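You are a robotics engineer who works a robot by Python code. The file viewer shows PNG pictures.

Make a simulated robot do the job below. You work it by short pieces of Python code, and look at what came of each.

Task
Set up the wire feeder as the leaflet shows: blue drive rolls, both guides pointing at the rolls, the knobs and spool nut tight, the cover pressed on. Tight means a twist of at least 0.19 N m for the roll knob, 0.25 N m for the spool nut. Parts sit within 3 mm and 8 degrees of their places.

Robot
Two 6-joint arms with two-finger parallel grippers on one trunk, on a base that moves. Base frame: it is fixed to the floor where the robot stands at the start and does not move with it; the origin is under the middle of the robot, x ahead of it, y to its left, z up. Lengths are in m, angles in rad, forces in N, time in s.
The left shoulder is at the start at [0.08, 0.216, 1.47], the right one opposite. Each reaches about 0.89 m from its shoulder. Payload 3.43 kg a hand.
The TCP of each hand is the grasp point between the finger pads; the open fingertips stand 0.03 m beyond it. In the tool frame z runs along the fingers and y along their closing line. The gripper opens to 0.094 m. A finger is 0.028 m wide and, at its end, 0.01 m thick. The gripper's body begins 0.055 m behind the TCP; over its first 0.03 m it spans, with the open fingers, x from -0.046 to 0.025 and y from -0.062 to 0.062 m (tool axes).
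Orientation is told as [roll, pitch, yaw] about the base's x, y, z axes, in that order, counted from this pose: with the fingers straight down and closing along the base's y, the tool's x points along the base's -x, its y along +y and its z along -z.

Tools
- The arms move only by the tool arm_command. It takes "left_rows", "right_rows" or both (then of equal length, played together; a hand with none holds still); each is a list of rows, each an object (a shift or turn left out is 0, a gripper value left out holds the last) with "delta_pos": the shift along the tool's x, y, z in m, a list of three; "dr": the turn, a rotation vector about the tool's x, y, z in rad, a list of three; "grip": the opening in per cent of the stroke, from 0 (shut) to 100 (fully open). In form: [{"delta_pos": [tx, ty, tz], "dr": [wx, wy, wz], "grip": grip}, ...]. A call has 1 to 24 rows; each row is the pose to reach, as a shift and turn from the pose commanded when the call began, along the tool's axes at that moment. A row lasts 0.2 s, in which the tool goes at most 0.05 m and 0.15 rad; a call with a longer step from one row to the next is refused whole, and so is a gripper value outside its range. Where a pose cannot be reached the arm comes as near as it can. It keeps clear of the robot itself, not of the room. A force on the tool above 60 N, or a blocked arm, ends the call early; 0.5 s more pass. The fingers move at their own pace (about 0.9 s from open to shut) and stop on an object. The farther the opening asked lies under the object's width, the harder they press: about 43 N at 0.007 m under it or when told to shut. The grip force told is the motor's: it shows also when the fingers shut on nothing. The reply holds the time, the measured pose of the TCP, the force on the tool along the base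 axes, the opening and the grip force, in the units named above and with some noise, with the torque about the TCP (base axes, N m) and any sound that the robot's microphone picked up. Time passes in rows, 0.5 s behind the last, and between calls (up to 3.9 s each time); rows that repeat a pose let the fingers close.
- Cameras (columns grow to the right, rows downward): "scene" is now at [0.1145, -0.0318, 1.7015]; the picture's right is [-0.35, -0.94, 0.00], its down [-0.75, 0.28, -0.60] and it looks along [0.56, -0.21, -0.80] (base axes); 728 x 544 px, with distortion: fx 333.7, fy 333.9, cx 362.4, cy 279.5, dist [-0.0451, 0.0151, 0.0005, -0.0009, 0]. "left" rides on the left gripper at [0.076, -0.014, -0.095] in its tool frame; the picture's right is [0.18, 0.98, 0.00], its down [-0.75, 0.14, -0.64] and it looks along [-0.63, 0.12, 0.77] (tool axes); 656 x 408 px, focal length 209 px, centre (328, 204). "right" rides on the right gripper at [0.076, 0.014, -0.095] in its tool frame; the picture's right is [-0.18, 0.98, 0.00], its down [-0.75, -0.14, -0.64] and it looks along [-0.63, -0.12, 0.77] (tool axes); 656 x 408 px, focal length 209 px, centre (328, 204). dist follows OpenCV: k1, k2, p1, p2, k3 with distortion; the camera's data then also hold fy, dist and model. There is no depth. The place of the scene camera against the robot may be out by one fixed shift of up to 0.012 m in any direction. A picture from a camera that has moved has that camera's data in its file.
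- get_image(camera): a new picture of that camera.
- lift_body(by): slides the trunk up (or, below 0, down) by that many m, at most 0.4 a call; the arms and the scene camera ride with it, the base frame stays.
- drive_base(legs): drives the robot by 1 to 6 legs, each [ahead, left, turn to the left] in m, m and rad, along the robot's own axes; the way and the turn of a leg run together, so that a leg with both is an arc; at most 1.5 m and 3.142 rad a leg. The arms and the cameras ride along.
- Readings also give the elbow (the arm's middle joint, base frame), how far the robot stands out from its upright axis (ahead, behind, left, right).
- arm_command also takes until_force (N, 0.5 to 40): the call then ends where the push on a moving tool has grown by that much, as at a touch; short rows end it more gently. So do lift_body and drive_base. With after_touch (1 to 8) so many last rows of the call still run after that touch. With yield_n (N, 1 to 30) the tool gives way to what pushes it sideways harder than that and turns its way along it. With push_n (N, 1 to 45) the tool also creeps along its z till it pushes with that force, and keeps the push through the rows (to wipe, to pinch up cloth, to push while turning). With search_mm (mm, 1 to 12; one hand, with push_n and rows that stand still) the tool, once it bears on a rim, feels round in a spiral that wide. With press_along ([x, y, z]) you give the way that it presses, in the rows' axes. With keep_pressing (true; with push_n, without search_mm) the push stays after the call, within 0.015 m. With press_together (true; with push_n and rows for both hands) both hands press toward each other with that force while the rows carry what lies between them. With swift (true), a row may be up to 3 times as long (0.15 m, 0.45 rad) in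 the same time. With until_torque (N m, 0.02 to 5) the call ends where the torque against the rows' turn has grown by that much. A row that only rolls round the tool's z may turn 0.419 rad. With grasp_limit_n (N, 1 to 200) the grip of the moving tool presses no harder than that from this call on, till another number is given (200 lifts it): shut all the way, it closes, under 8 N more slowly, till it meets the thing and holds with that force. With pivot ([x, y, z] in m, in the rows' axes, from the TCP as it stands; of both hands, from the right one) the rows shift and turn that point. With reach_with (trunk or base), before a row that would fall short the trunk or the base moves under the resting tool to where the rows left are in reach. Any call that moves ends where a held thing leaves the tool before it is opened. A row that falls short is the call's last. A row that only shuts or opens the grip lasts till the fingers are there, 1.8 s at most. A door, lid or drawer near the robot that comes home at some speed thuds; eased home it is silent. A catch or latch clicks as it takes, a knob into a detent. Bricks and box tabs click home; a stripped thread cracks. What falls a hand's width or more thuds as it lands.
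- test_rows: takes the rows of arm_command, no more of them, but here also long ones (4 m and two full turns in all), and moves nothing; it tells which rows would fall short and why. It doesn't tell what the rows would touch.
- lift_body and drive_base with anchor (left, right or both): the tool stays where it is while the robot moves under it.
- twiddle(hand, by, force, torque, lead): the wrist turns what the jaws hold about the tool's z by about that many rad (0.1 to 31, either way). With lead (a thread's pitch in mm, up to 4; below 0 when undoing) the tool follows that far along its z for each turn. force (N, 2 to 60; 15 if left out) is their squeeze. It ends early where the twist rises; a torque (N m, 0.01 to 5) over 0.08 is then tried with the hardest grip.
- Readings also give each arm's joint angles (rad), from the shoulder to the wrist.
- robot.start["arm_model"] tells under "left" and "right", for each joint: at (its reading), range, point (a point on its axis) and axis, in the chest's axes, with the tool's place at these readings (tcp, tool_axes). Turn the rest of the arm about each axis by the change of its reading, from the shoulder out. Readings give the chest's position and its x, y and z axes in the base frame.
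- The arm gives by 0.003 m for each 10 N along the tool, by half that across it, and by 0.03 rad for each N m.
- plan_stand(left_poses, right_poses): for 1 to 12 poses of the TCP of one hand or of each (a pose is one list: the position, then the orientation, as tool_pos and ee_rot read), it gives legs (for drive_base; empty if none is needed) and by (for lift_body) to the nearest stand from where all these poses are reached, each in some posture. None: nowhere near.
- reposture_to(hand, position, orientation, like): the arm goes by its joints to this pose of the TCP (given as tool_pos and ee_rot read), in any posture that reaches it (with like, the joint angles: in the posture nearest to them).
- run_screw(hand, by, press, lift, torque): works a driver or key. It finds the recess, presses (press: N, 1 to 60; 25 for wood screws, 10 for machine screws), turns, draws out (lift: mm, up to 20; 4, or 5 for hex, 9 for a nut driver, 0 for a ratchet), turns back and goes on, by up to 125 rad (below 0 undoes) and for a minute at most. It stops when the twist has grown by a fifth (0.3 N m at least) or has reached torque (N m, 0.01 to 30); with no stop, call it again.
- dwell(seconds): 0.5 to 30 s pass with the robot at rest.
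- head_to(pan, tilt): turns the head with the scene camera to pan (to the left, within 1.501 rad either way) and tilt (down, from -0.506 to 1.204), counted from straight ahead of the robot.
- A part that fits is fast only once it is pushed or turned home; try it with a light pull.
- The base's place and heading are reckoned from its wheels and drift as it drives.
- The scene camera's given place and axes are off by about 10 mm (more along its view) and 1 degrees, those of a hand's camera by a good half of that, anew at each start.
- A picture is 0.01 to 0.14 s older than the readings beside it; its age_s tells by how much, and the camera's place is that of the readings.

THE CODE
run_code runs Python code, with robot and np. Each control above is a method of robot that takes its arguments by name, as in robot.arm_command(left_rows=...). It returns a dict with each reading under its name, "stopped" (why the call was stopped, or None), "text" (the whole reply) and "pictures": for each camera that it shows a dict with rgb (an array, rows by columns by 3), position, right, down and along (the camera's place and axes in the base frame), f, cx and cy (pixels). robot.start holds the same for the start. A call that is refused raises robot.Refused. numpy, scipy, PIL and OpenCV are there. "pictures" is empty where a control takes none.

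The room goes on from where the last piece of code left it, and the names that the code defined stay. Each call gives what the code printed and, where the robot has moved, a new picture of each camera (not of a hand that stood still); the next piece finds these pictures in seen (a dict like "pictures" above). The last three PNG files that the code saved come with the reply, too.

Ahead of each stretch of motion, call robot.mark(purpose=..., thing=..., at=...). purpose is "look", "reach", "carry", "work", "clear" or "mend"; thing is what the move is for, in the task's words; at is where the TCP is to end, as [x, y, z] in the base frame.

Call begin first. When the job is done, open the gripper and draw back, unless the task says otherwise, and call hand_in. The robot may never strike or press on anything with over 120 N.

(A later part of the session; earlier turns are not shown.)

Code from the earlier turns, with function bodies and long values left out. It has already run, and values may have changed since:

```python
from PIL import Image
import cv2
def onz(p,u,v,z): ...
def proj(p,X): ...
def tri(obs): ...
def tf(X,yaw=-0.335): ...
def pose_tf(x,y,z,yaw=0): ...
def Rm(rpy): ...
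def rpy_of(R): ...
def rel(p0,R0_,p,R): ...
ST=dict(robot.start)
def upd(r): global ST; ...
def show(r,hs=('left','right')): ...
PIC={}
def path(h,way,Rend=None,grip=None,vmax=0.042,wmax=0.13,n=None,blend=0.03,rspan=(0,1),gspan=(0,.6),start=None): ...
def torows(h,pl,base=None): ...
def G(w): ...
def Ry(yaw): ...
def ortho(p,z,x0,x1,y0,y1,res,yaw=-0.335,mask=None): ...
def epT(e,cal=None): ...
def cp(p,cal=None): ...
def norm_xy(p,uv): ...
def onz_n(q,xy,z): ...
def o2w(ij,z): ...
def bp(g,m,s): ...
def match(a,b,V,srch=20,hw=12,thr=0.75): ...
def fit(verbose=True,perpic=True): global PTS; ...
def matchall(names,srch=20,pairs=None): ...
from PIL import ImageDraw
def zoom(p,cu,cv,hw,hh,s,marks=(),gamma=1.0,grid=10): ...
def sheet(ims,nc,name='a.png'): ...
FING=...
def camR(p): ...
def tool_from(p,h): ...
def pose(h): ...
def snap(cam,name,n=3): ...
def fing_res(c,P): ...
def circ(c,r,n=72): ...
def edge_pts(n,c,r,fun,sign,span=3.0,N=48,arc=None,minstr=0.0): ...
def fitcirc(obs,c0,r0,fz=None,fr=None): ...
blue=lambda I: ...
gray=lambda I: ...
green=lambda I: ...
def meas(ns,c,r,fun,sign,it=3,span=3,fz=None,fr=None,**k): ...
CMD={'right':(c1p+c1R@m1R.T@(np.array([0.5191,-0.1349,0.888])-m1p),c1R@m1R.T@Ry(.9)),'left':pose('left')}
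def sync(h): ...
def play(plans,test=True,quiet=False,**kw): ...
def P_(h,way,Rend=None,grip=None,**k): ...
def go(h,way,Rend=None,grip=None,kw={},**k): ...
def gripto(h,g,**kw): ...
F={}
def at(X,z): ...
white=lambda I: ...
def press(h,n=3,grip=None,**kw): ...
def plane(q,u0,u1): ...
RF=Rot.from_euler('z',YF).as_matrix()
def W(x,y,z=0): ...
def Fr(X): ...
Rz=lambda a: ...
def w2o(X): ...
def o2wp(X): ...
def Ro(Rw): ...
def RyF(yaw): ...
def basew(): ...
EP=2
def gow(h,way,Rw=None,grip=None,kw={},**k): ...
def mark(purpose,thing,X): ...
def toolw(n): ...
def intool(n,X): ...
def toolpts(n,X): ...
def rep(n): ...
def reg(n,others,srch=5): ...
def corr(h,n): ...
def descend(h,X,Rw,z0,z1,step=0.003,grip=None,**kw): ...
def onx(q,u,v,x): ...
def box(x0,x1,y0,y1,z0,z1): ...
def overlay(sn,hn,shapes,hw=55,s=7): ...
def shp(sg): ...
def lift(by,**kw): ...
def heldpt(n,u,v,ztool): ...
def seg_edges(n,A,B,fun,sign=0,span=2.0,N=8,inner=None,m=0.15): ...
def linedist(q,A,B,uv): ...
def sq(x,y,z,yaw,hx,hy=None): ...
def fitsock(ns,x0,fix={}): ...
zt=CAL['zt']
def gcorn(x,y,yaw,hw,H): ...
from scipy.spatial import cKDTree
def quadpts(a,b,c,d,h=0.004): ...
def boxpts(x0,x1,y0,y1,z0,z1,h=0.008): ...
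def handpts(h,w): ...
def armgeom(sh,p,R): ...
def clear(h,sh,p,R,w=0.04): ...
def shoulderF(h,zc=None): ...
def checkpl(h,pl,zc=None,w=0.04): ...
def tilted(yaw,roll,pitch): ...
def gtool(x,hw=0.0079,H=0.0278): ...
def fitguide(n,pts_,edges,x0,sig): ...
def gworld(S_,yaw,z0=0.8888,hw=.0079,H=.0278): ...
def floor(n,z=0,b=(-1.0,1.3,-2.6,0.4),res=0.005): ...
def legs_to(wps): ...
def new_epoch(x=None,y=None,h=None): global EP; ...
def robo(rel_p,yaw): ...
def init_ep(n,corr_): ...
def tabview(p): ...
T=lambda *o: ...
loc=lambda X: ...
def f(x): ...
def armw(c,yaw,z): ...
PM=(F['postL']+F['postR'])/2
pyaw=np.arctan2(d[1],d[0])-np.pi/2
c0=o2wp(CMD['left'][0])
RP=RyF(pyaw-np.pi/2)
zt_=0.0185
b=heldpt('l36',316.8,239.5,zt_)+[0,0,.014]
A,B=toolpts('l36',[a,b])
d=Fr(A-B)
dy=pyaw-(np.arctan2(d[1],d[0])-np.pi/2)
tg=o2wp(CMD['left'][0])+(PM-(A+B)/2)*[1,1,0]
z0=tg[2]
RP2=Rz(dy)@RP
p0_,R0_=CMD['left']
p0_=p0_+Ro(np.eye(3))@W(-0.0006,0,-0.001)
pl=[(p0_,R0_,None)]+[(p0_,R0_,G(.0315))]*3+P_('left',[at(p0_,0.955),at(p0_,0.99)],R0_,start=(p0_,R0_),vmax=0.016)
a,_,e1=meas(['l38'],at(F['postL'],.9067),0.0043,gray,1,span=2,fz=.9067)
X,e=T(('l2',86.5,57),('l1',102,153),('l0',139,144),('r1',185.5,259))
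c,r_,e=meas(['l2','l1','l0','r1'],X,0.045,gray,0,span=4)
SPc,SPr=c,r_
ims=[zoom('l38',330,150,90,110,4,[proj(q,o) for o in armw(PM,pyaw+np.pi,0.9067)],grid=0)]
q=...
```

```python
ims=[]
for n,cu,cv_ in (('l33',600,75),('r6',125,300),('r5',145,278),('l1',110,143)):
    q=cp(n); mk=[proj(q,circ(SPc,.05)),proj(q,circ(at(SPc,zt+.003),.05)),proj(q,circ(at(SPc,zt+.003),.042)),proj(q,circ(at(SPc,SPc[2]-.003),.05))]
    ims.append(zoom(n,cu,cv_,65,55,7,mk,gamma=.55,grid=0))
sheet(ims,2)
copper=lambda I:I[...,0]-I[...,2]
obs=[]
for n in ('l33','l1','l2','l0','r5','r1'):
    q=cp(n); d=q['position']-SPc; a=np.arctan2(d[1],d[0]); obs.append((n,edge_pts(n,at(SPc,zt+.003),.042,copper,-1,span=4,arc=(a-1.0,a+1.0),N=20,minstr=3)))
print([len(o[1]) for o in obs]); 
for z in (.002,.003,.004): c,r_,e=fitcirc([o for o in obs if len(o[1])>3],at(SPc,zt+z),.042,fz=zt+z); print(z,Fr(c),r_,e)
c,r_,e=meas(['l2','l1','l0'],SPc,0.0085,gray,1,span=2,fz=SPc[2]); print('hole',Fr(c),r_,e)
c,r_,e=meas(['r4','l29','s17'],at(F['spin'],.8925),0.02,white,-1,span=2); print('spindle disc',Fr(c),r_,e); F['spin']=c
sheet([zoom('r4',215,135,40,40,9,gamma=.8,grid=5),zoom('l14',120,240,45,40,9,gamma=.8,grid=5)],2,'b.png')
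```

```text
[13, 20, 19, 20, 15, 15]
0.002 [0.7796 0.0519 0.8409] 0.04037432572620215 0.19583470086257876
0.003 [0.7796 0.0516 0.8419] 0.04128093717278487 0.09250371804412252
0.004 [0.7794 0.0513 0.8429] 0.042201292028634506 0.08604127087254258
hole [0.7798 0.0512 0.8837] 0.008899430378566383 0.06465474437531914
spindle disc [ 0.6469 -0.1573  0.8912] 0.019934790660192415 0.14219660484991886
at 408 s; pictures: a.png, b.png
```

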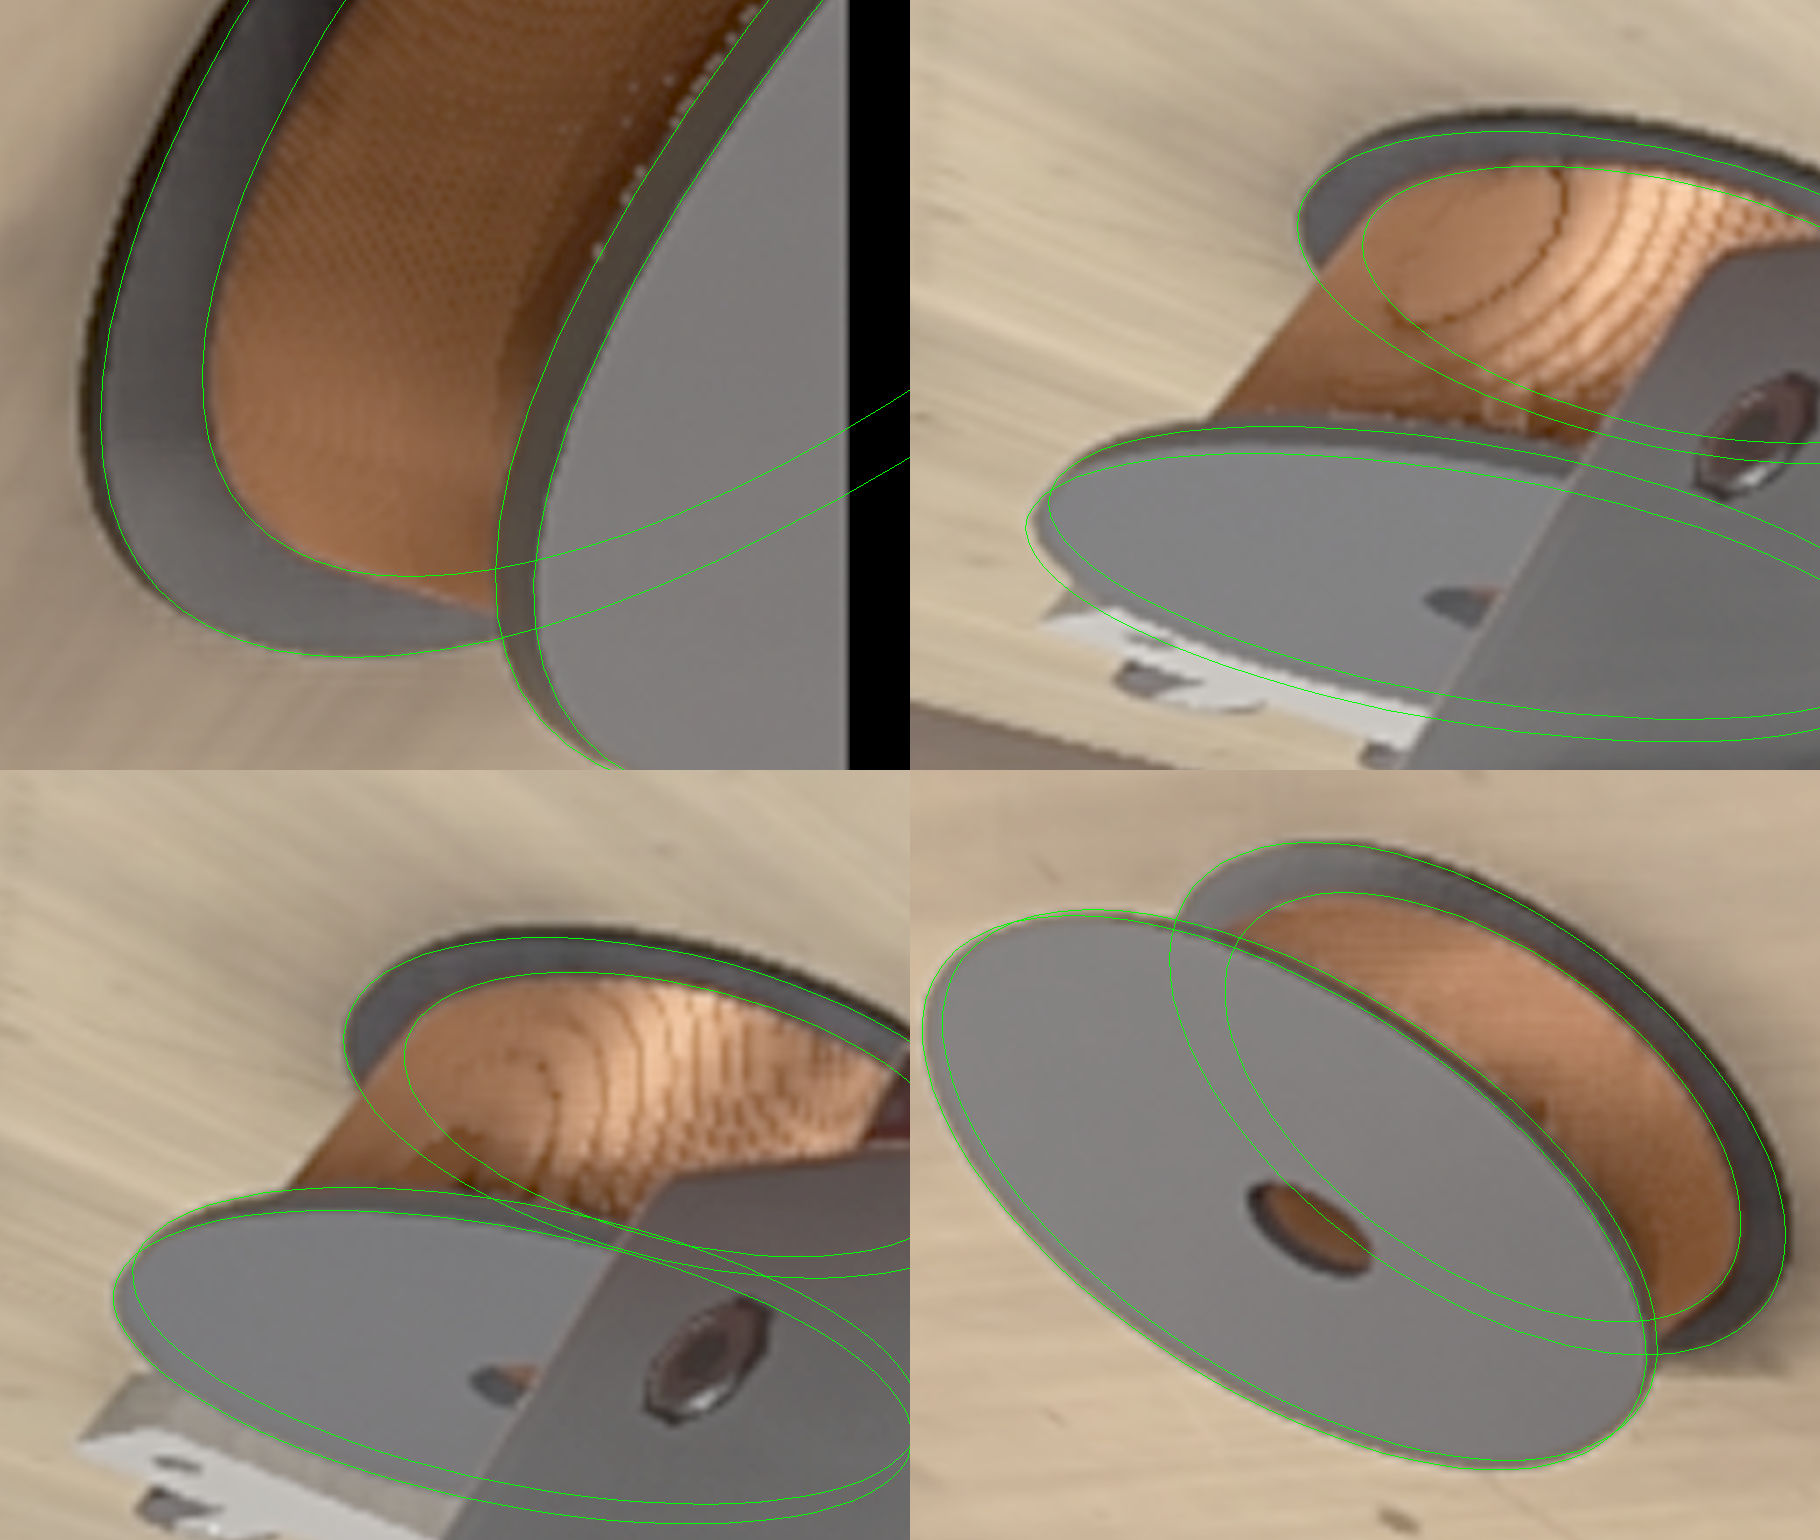

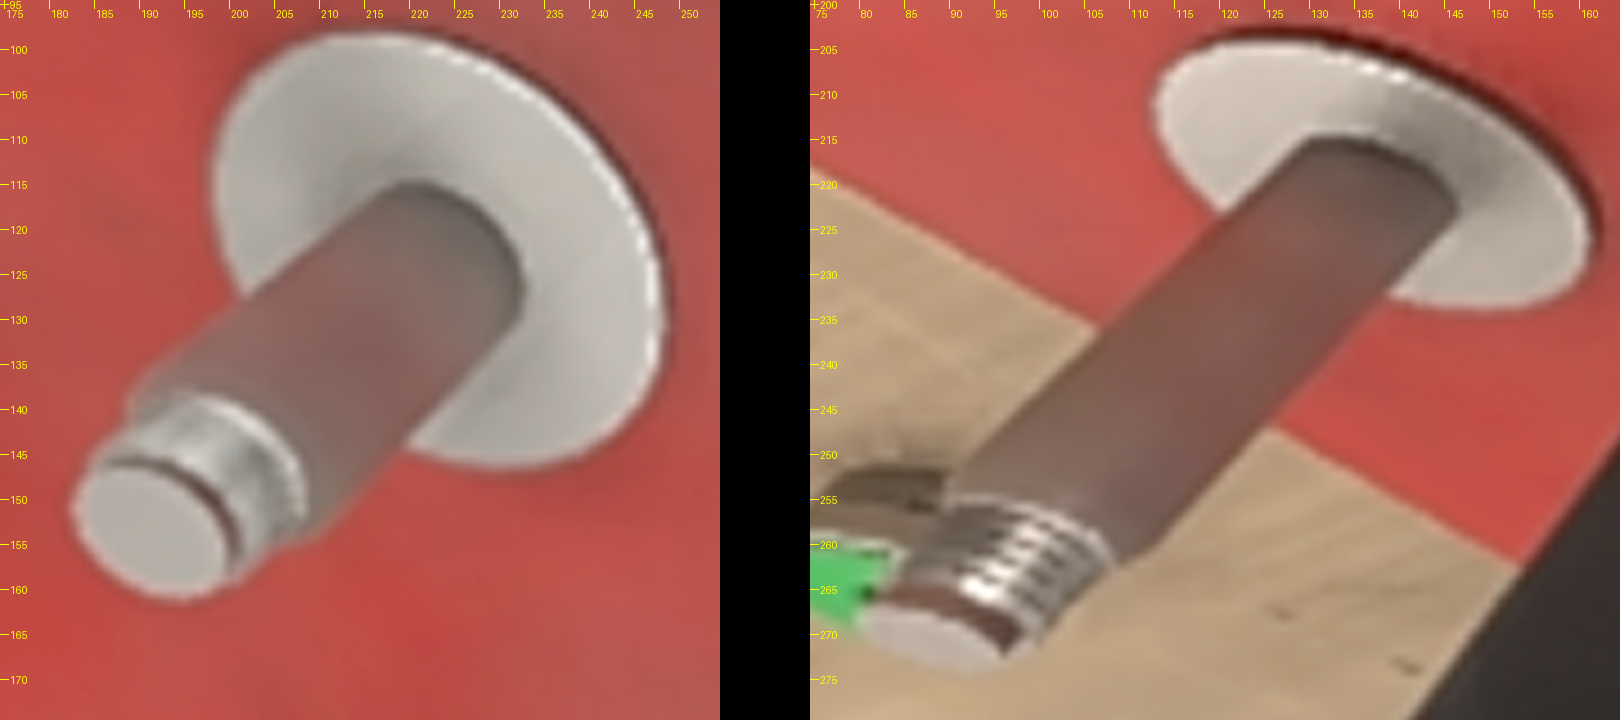

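```python
SPN=at(F['spin'],0.8918); SP0=at(SPc,zt)
ua=1.266; u=W(np.cos(ua),np.sin(ua)); TL=np.radians(20)
RS={'left':tilted(ua-np.pi,0,TL),'right':tilted(ua,0,TL)}; SG={'left':1,'right':-1}
def cradle(h,bottom,out=0.0): return bottom+SG[h]*u*(0.0592+out)+[0,0,0.0447]
zc=ST['chest position'][2]
for lab,b,out,trunk in (('hover',SP0+[0,0,.08],.012,zc),('grasp',SP0,0,zc-.08),('over spindle',at(SPN,0.957),0,zc+.038),('seated',SPN,0,zc-.027)):
    args={h+'_rows':torows(h,[(w2o(cradle(h,b,out))+[0,0,zc-trunk],Ro(RS[h]),None)],CMD[h]) for h in RS}
    print(lab,robot.test_rows(**args)['text'])
    g={h:armgeom(shoulderF(h,trunk),Fr(cradle(h,b,out)),RF.T@RS[h]) for h in RS}
    for h in g: print('  ',h,'wrist',g[h][0],'elbow',g[h][1],'D %.3f q6 %.2f'%g[h][3:])
wl=[W(0.72,-0.15,0.995),W(0.79,0.06,0.99),cradle('left',SP0+[0,0,.08],.012)]
wr=[W(0.60,-0.50,0.995),W(0.70,-0.25,0.997),W(0.745,-0.08,0.985),cradle('right',SP0+[0,0,.08],.012)]
pr=P_('right',[w2o(w) for w in wr],Ro(RS['right']),G(0.05),blend=0.06,wmax=0.145); n=len(pr)
pl=P_('left',[w2o(w) for w in wl],Ro(RS['left']),G(0.05),blend=0.06,n=n-6); pl+=[pl[-1]]*6
print(n); checkpl('left',pl,w=.05); checkpl('right',pr,w=.05)
def body(h,p,R,zc=None,w=.05):
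    pF=Fr(o2wp(p)); R_=RF.T@epT(EP)[0]@R; wr_,el,fa,D,q6=armgeom(shoulderF(h,zc),pF,R_); t=np.linspace(0,1,20)[:,None]
    return np.vstack([wr_-fa*.3*t,wr_+R_[:,2]*.1*t]),handpts(h,w)@R_.T+pF
def mutual(pl,pr,zc=None):
    m=[]
    for a,b in zip(pl,pr):
        (A1,A2),(B1,B2)=body('left',a[0],a[1],zc),body('right',b[0],b[1],zc); tb1,tb2=cKDTree(B1),cKDTree(B2)
        m.append(min(tb1.query(A1)[0].min()-.08,tb1.query(A2)[0].min()-.04,tb2.query(A1)[0].min()-.04,tb2.query(A2)[0].min()))
    return np.round(m,3)
print(mutual(pl,pr))
print(robot.test_rows(left_rows=torows('left',pl[:24],CMD['left']),right_rows=torows('right',pr[:24],CMD['right']))['text'])
```

```text
hover left hand would fall short: row 1 (row 1: joint 5 at its end (1 is at the shoulder); short by 0.084 m and 0.087 rad; no clear posture reaches the last pose from here; it does with the base -0.071 m ahead and 0.071 to the left; it does with the tool turned by [0.227, -0.14, 0.0] rad about the base axes; with reach_with the robot looks for a place from which the rows are in reach)
right hand would fall short: row 1 (row 1: the arm would meet the robot's body; short by 0.103 m and 0.471 rad; no clear posture reaches the last pose from here; it does with the base 0.0 m ahead and 0.3 to the left; with reach_with the robot looks for a place from which the rows are in reach)
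   left wrist [0.822  0.1862 1.1562] elbow [0.5504 0.0211 1.1194] D 0.525 q6 2.05
   right wrist [ 0.7372 -0.0834  1.1562] elbow [ 0.4802 -0.2623  1.2222] D 0.660 q6 1.21
grasp left hand would fall short: row 1 (row 1: joint 5 at its end (1 is at the shoulder); short by 0.082 m and 0.087 rad; no clear posture reaches the last pose from here; it does with the base -0.071 m ahead and 0.071 to the left; it does with the tool turned by [0.227, -0.14, 0.0] rad about the base axes; with reach_with the robot looks for a place from which the rows are in reach)
right hand would fall short: row 1 (row 1: the arm would meet the robot's body; short by 0.118 m and 0.524 rad; no clear posture reaches the last pose from here; it does with the base 0.0 m ahead and 0.3 to the left; with reach_with the robot looks for a place from which the rows are in reach)
   left wrist [0.8184 0.1748 1.0762] elbow [0.5439 0.0151 1.0369] D 0.518 q6 2.06
   right wrist [ 0.7408 -0.0719  1.0762] elbow [ 0.4889 -0.2519  1.1573] D 0.668 q6 1.16
over spindle left hand would fall short: row 1 (row 1: the arm would meet the robot's body; short by 0.007 m and 0.017 rad; no clear posture reaches the last pose from here; it does with the base 0.0 m ahead and 0.1 to the left; it does with the tool turned by [0.227, -0.14, 0.0] rad about the base axes; with reach_with the robot looks for a place from which the rows are in reach)
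   left wrist [ 0.6858 -0.034   1.1943] elbow [ 0.3683 -0.033   1.154 ] D 0.384 q6 1.90
   right wrist [ 0.6081 -0.2807  1.1943] elbow [ 0.3131 -0.395   1.1465] D 0.486 q6 1.61
seated left hand would fall short: row 1 (row 1: the arm would meet the robot's body; short by 0.007 m and 0.017 rad; no clear posture reaches the last pose from here; it does with the base 0.0 m ahead and 0.1 to the left; it does with the tool turned by [0.227, -0.14, 0.0] rad about the base axes; with reach_with the robot looks for a place from which the rows are in reach)
   left wrist [ 0.6858 -0.034   1.1291] elbow [ 0.3683 -0.033   1.089 ] D 0.385 q6 1.90
   right wrist [ 0.6081 -0.2807  1.1291] elbow [ 0.3131 -0.395   1.0815] D 0.487 q6 1.61
22
{'D': 0.525, 'q6': 2.091, 'fore': 0.233, 'upper': 0.423, 'neck': 0.188, 'hand': 0.125, 'wall': 0.25, 'low': 0.931}
{'D': 0.66, 'q6': 1.951, 'fore': 0.263, 'upper': 0.416, 'neck': 0.214, 'hand': 0.147, 'wall': 0.309, 'low': 0.931}
[0.169 0.175 0.184 0.196 0.208 0.222 0.227 0.232 0.238 0.236 0.227 0.219 0.205 0.193 0.181 0.165 0.143 0.123 0.105 0.088 0.077 0.073]
left hand would fall short: row 10, 11, 12, 13, 14, 15, 16, 17, 18, 19, 20, 21, 22 (row 10: joint 5 at its end (1 is at the shoulder); short by 0.01 m and 0.017 rad; no clear posture reaches the last pose from here; it does with the base -0.071 m ahead and 0.071 to the left; it does with the tool turned by [0.227, -0.14, 0.0] rad about the base axes; with reach_with the robot looks for a place from which the rows are in reach)
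right hand would fall short: row 19, 20, 21, 22 (row 19: the arm would meet the robot's body; short by 0.031 m and 0.14 rad; no clear posture reaches the last pose from here; it does with the base 0.0 m ahead and 0.3 to the left; with reach_with the robot looks for a place from which the rows are in reach)
at 408 s; pictures: scene
```

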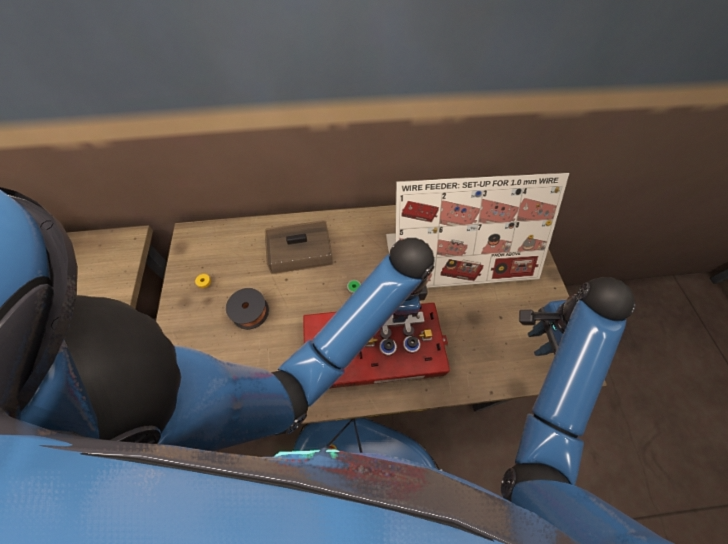

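```python
import time
print(robot.start['arm_model'])
print(ST['text'])
p=snap('scene','s18'); Image.fromarray(np.clip(p['rgb'],0,255).astype(np.uint8)).resize((1456,1088),Image.LANCZOS).save('a.png')
```

```text
{'left': {'at': [-0.20385, 0.70372, 0.0, 1.27287, -0.00035, -1.97676, 0.20298], 'range': [[-1.8675, 1.8675], [-1.15192, 2.16421], [0.0, 0.0], [0.03491, 2.56563], [-2.86234, 2.86234], [-2.00713, 2.00713], [-3.00197, 3.00197]], 'point': [[0.0796, 0.2157, 0.1021], [0.0797, 0.2157, 0.0002], [0.1486, 0.2015, -0.0827], [0.337, 0.1625, -0.2521], [0.4428, 0.1406, -0.246], [0.637, 0.1005, -0.1607], [0.6371, 0.1005, -0.2307]], 'axis': [[-0.0002, 0.0, 1.0], [-0.2025, -0.9793, 0.0], [0.0, 0.0, 0.0], [-0.2025, -0.9793, 0.0], [-0.8996, 0.186, -0.395], [-0.2024, -0.9793, -0.0003], [-0.0003, -0.0003, 1.0]], 'slides': [False, False, False, False, False, False, False], 'tcp': [0.6371, 0.1005, -0.3657], 'tool_axes': [[-1.0, 0.0007, -0.0003], [0.0007, 1.0, 0.0003], [0.0003, 0.0003, -1.0]]}, 'right': {'at': [0.46932, -0.06004, 0.0, 2.06315, 0.00157, -2.00189, -0.46792], 'range': [[-1.8675, 1.8675], [-1.15192, 2.16421], [0.0, 0.0], [0.03491, 2.56563], [-2.86234, 2.86234], [-2.00713, 2.00713], [-3.00197, 3.00197]], 'point': [[0.0796, -0.2156, 0.1021], [0.0797, -0.2156, 0.0002], [0.0739, -0.2126, -0.1083], [0.0933, -0.2224, -0.3638], [0.1894, -0.2712, -0.3548], [0.3643, -0.3599, -0.2642], [0.3644, -0.3598, -0.3342]], 'axis': [[0.0002, 0.0, -1.0], [-0.4523, -0.8918, -0.0001], [0.0, 0.0, 0.0], [-0.4523, -0.8918, -0.0001], [0.8097, -0.4107, 0.4192], [-0.4518, -0.8921, -0.0014], [0.002, 0.0006, -1.0]], 'slides': [False, False, False, False, False, False, False], 'tcp': [0.3647, -0.3598, -0.4692], 'tool_axes': [[-1.0, 0.0008, -0.002], [0.0008, 1.0, 0.0006], [0.002, 0.0006, -1.0]]}}
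time: 408.3
left_tool_pos: [0.6235, -0.5043, 0.9862]
left_ee_rot: [0.003, 0.0, -1.842]
left_contact_force: [-0.1, -0.5, 0.6]
left_ft_torque: [-0.04, 0.02, -0.01]
left_width: 0.0315
left_finger_force: 0.0
left_joint angles: [-0.41, 0.063, 0.0, 1.887, -0.003, -1.948, -0.679]
left_elbow: [0.4996, -0.2222, 1.1092]
right_tool_pos: [0.4375, -0.7634, 0.9909]
right_ee_rot: [-0.002, 0.002, -1.841]
right_contact_force: [0.3, -0.5, 0.2]
right_ft_torque: [-0.02, -0.01, 0.03]
right_width: 0.0321
right_finger_force: 0.1
right_joint angles: [0.084, 0.099, 0.0, 1.857, 0.0, -1.958, 1.007]
right_elbow: [0.2313, -0.5359, 1.1113]
left joints allow a turn about the tool's z of: [2.269, -3.665]
trunk travel left (down, up): [-0.8, 0.04]
robot x, y, heading: [0.2722, -0.2672, -0.75]
stands out: [0.514, 0.352, 0.365, 0.379]
chest position: [0.2712, -0.2692, 1.468]
chest axes: [[0.7306, -0.6828, -0.0002], [0.6828, 0.7306, 0.0], [0.0001, -0.0001, 1.0]]
head pan, tilt: [0.351, 1.079]
at 408 s; pictures: a.png
```

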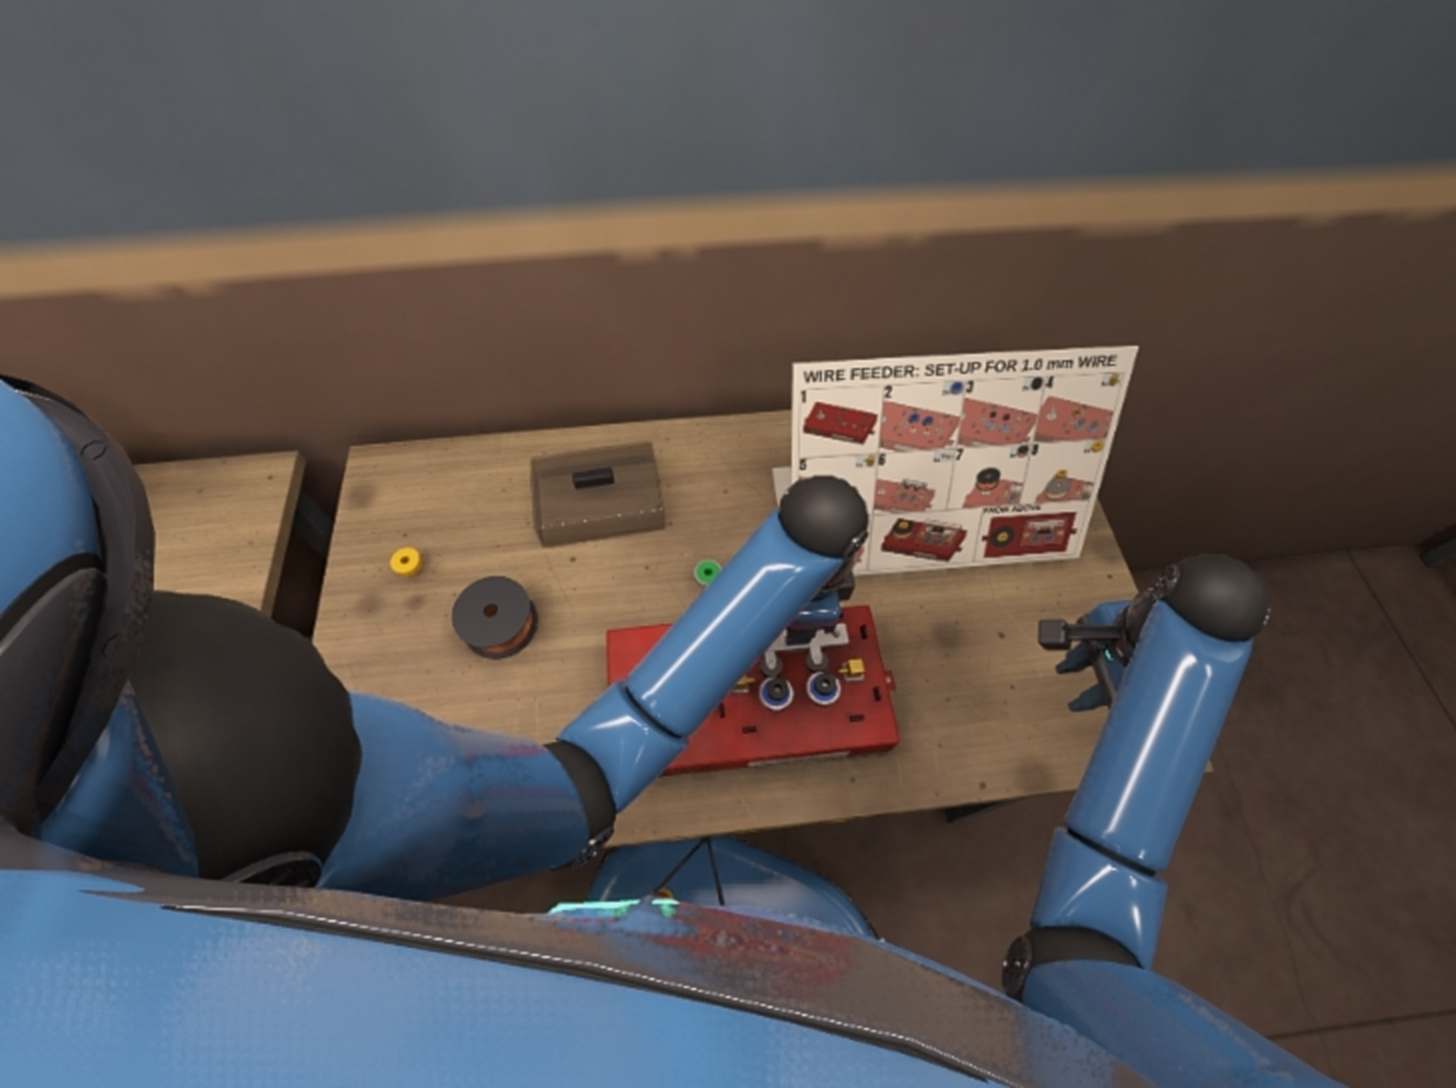

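```python
snap('left','l39',5); snap('right','r23',5)
sheet([zoom('s18',545,335,50,40,9,gamma=0.7),zoom('s18',247,308,50,40,9,gamma=0.7)],2,'a.png')
sheet([zoom('l39',328,204,328,204,2,gamma=0.8,grid=50),zoom('r23',328,204,328,204,2,gamma=0.8,grid=50)],1,'b.png')
print(FING)
```

```text
{'r0': [(257, 166.8), (272.3, 199), (409.5, 139), (407.7, 178)], 'r1': [(275, 164), (287.7, 196), (389, 143), (389.7, 182)], 'l0': [(257, 140), (258.3, 176.5), (406, 166), (390.8, 198)]}
at 408 s; pictures: a.png, b.png
```

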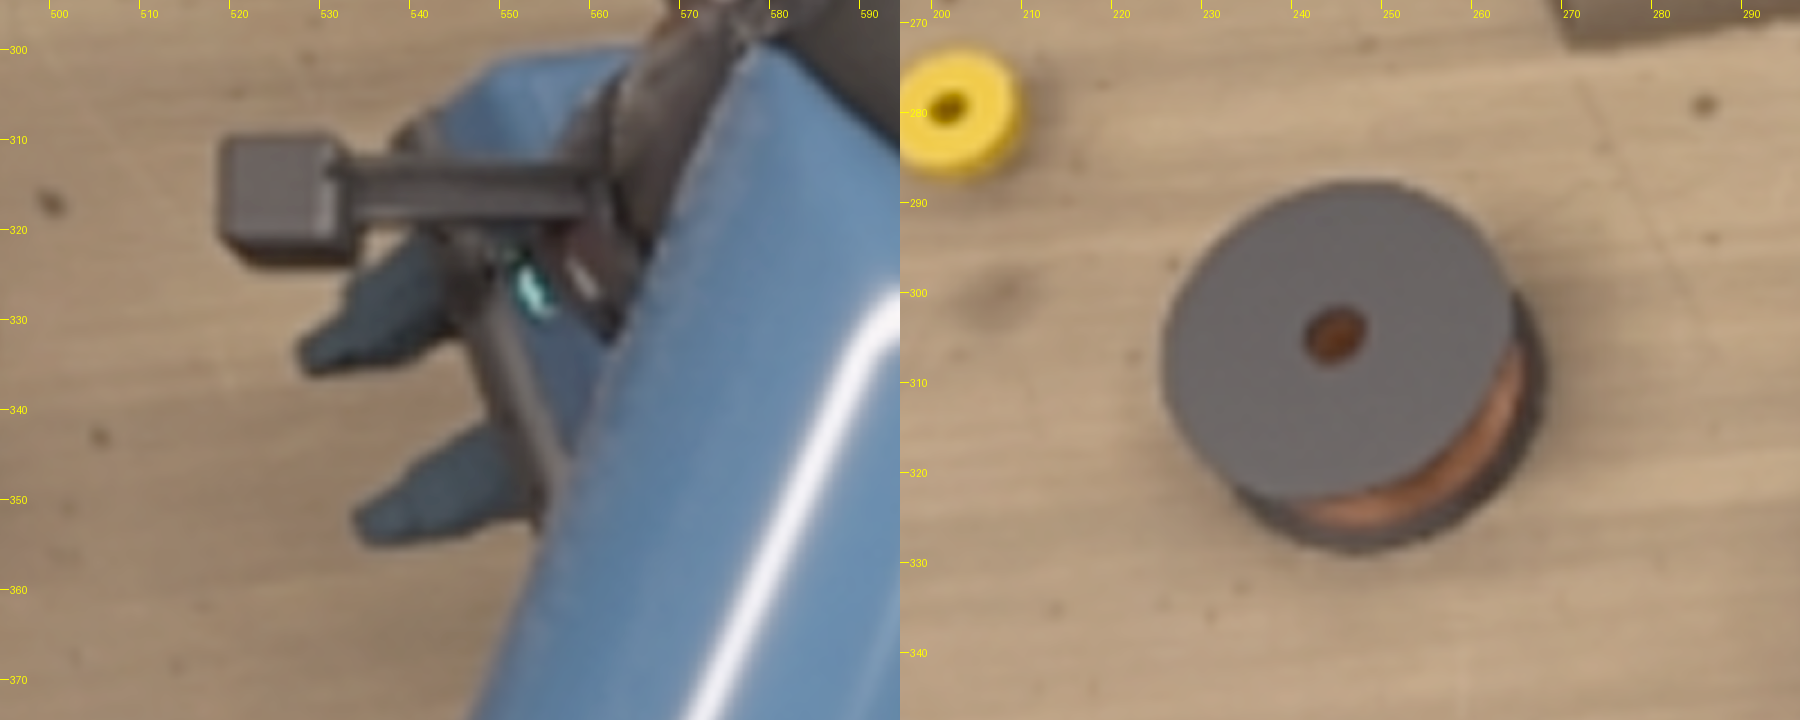

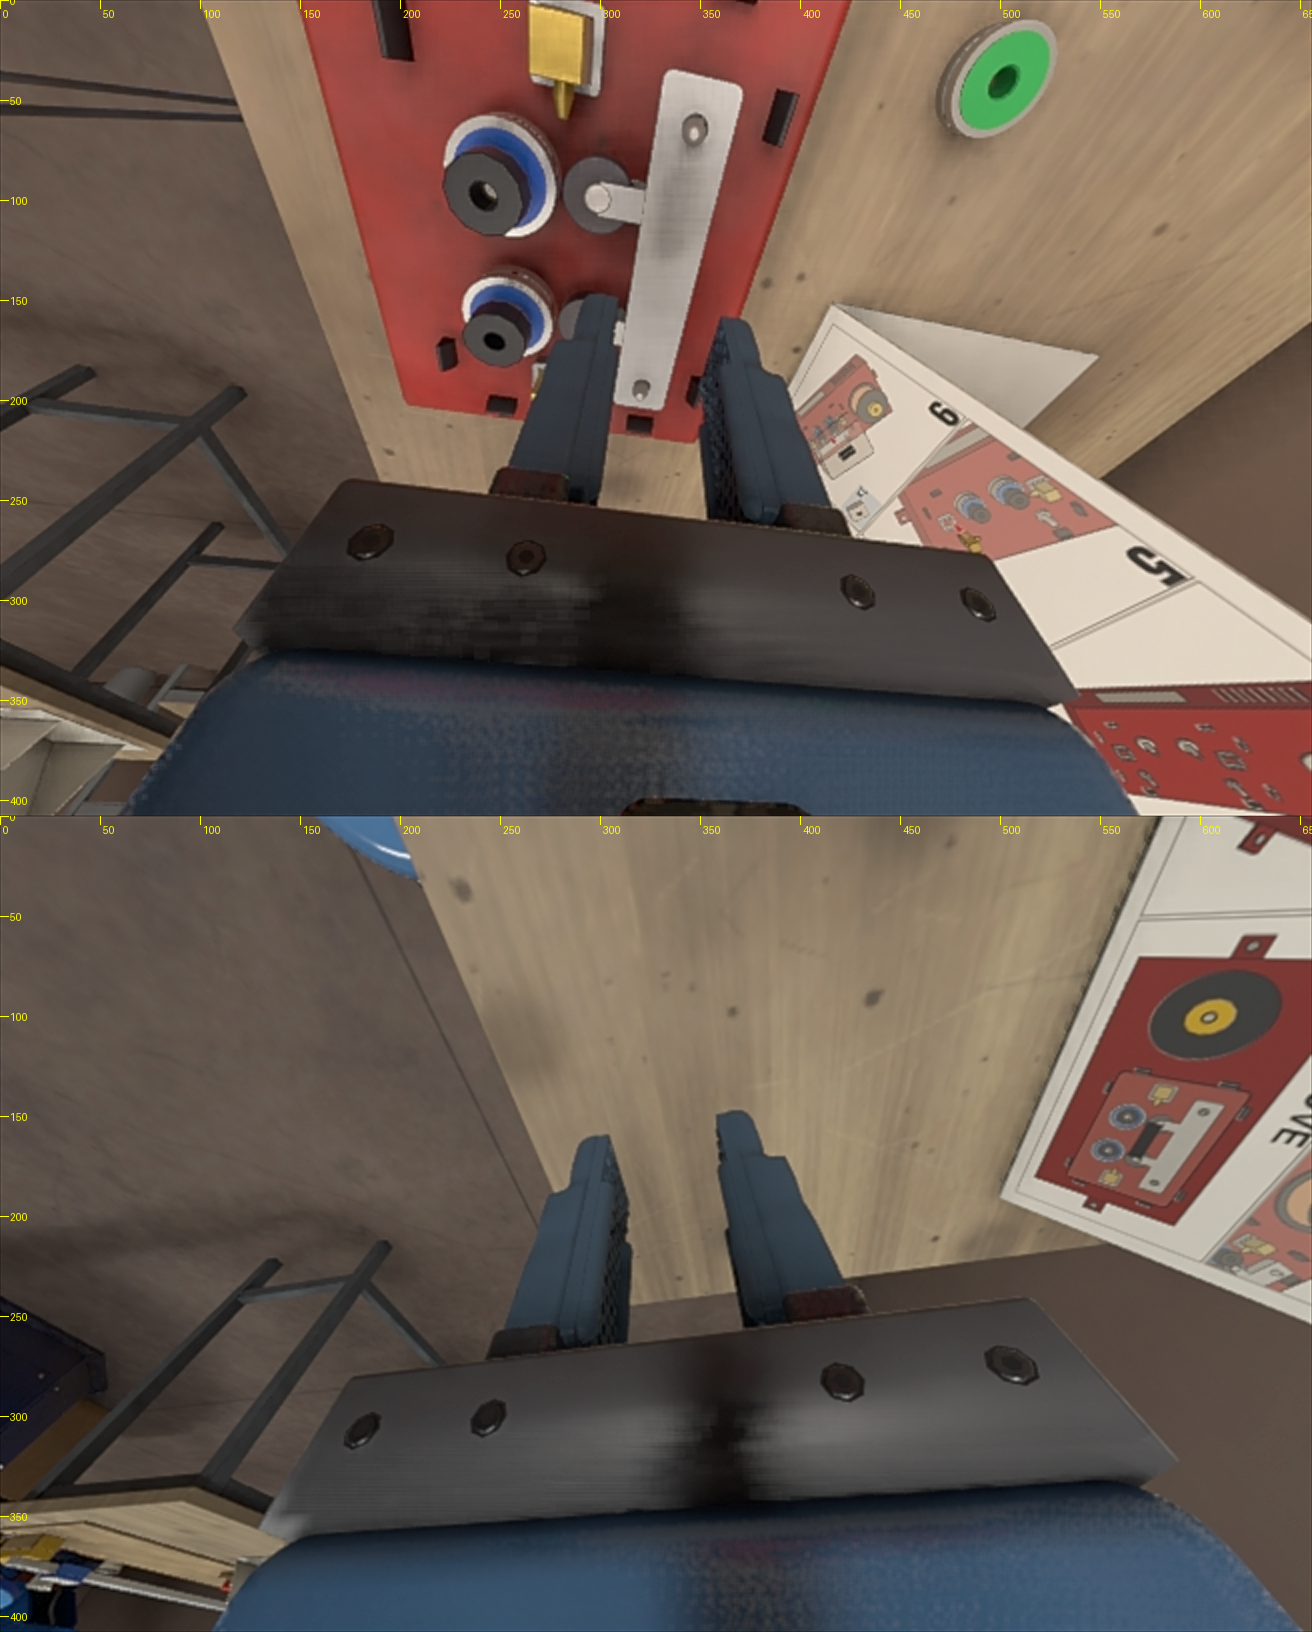

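```python
print({n:round(p['w'],4) for n,p in PIC.items() if 'w' in p})
def fingerface(n,sg,res=0.0002):
    w=PIC[n]['w']; xs=np.arange(-0.03,0.03,res); zs=np.arange(-0.06,0.04,res)
    Xg,Zg=np.meshgrid(xs,zs); P=np.stack([Xg,np.full_like(Xg,sg*w/2),Zg],-1).reshape(-1,3)
    uv=proj(cp(n),toolpts(n,P)).reshape(Xg.shape+(2,)).astype(np.float32)
    im=cv2.remap(PIC[n]['rgb'],uv[...,0],uv[...,1],cv2.INTER_CUBIC)
    im=Image.fromarray((255*(np.clip(im,0,255)/255.)**0.6).astype(np.uint8)); d=ImageDraw.Draw(im)
    f=lambda x,z:((x+0.03)/res,(z+0.06)/res)
    d.line([f(-.014,-.055),f(-.014,.03),f(.014,.03),f(.014,-.055)],fill='lime'); d.line([f(-.003,0),f(.003,0)],fill='red')
    return im
sheet([fingerface(n,sg) for n in ['r0','l0'] for sg in (1,-1)],4,'a.png')
sheet([zoom('r0',330,200,130,80,6,gamma=0.6),zoom('l0',330,200,130,80,6,gamma=0.6)],1,'b.png')
```

```text
{'r0': 0.094, 'l0': 0.094, 'r1': 0.0703, 'r2': 0.06, 'r3': 0.038, 'r4': 0.0001, 'r5': 0.062, 'r6': 0.062, 'r7': 0.0376, 'r8': 0.0376, 'r9': 0.0376, 'r10': 0.0376, 'r11': 0.0376, 'r12': 0.0376, 'r13': 0.0537, 'l1': 0.0649, 'l2': 0.0649, 'l3': 0.0598, 'l4': 0.038, 'l5': 0.038, 'l6': 0.038, 'l7': 0.0523, 'r14': 0.0537, 'l8': 0.0498, 'l9': 0.0458, 'l10': 0.0244, 'l11': 0.0246, 'l12': 0.0241, 'l13': 0.0241, 'l14': 0.039, 'l15': 0.0385, 'l16': 0.0464, 'l17': 0.0464, 'l18': 0.0239, 'l19': 0.0239, 'l20': 0.0238, 'l21': 0.0384, 'l22': 0.04, 'l23': 0.04, 'l24': 0.0148, 'l25': 0.0148, 'l26': 0.0148, 'l27': 0.0148, 'l28': 0.0148, 'l29': 0.032, 'r15': 0.0398, 'l30': 0.032, 'r16': 0.0398, 'l31': 0.032, 'r17': 0.0398, 'r18': 0.0149, 'r19': 0.0149, 'l32': 0.032, 'r20': 0.0149, 'l33': 0.032, 'r21': 0.0149, 'r22': 0.0321, 'l34': 0.032, 'l35': 0.0256, 'l36': 0.0256, 'l37': 0.0256, 'l38': 0.0315, 'l39': 0.0315, 'r23': 0.0321}
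at 408 s; pictures: a.png, b.png
```

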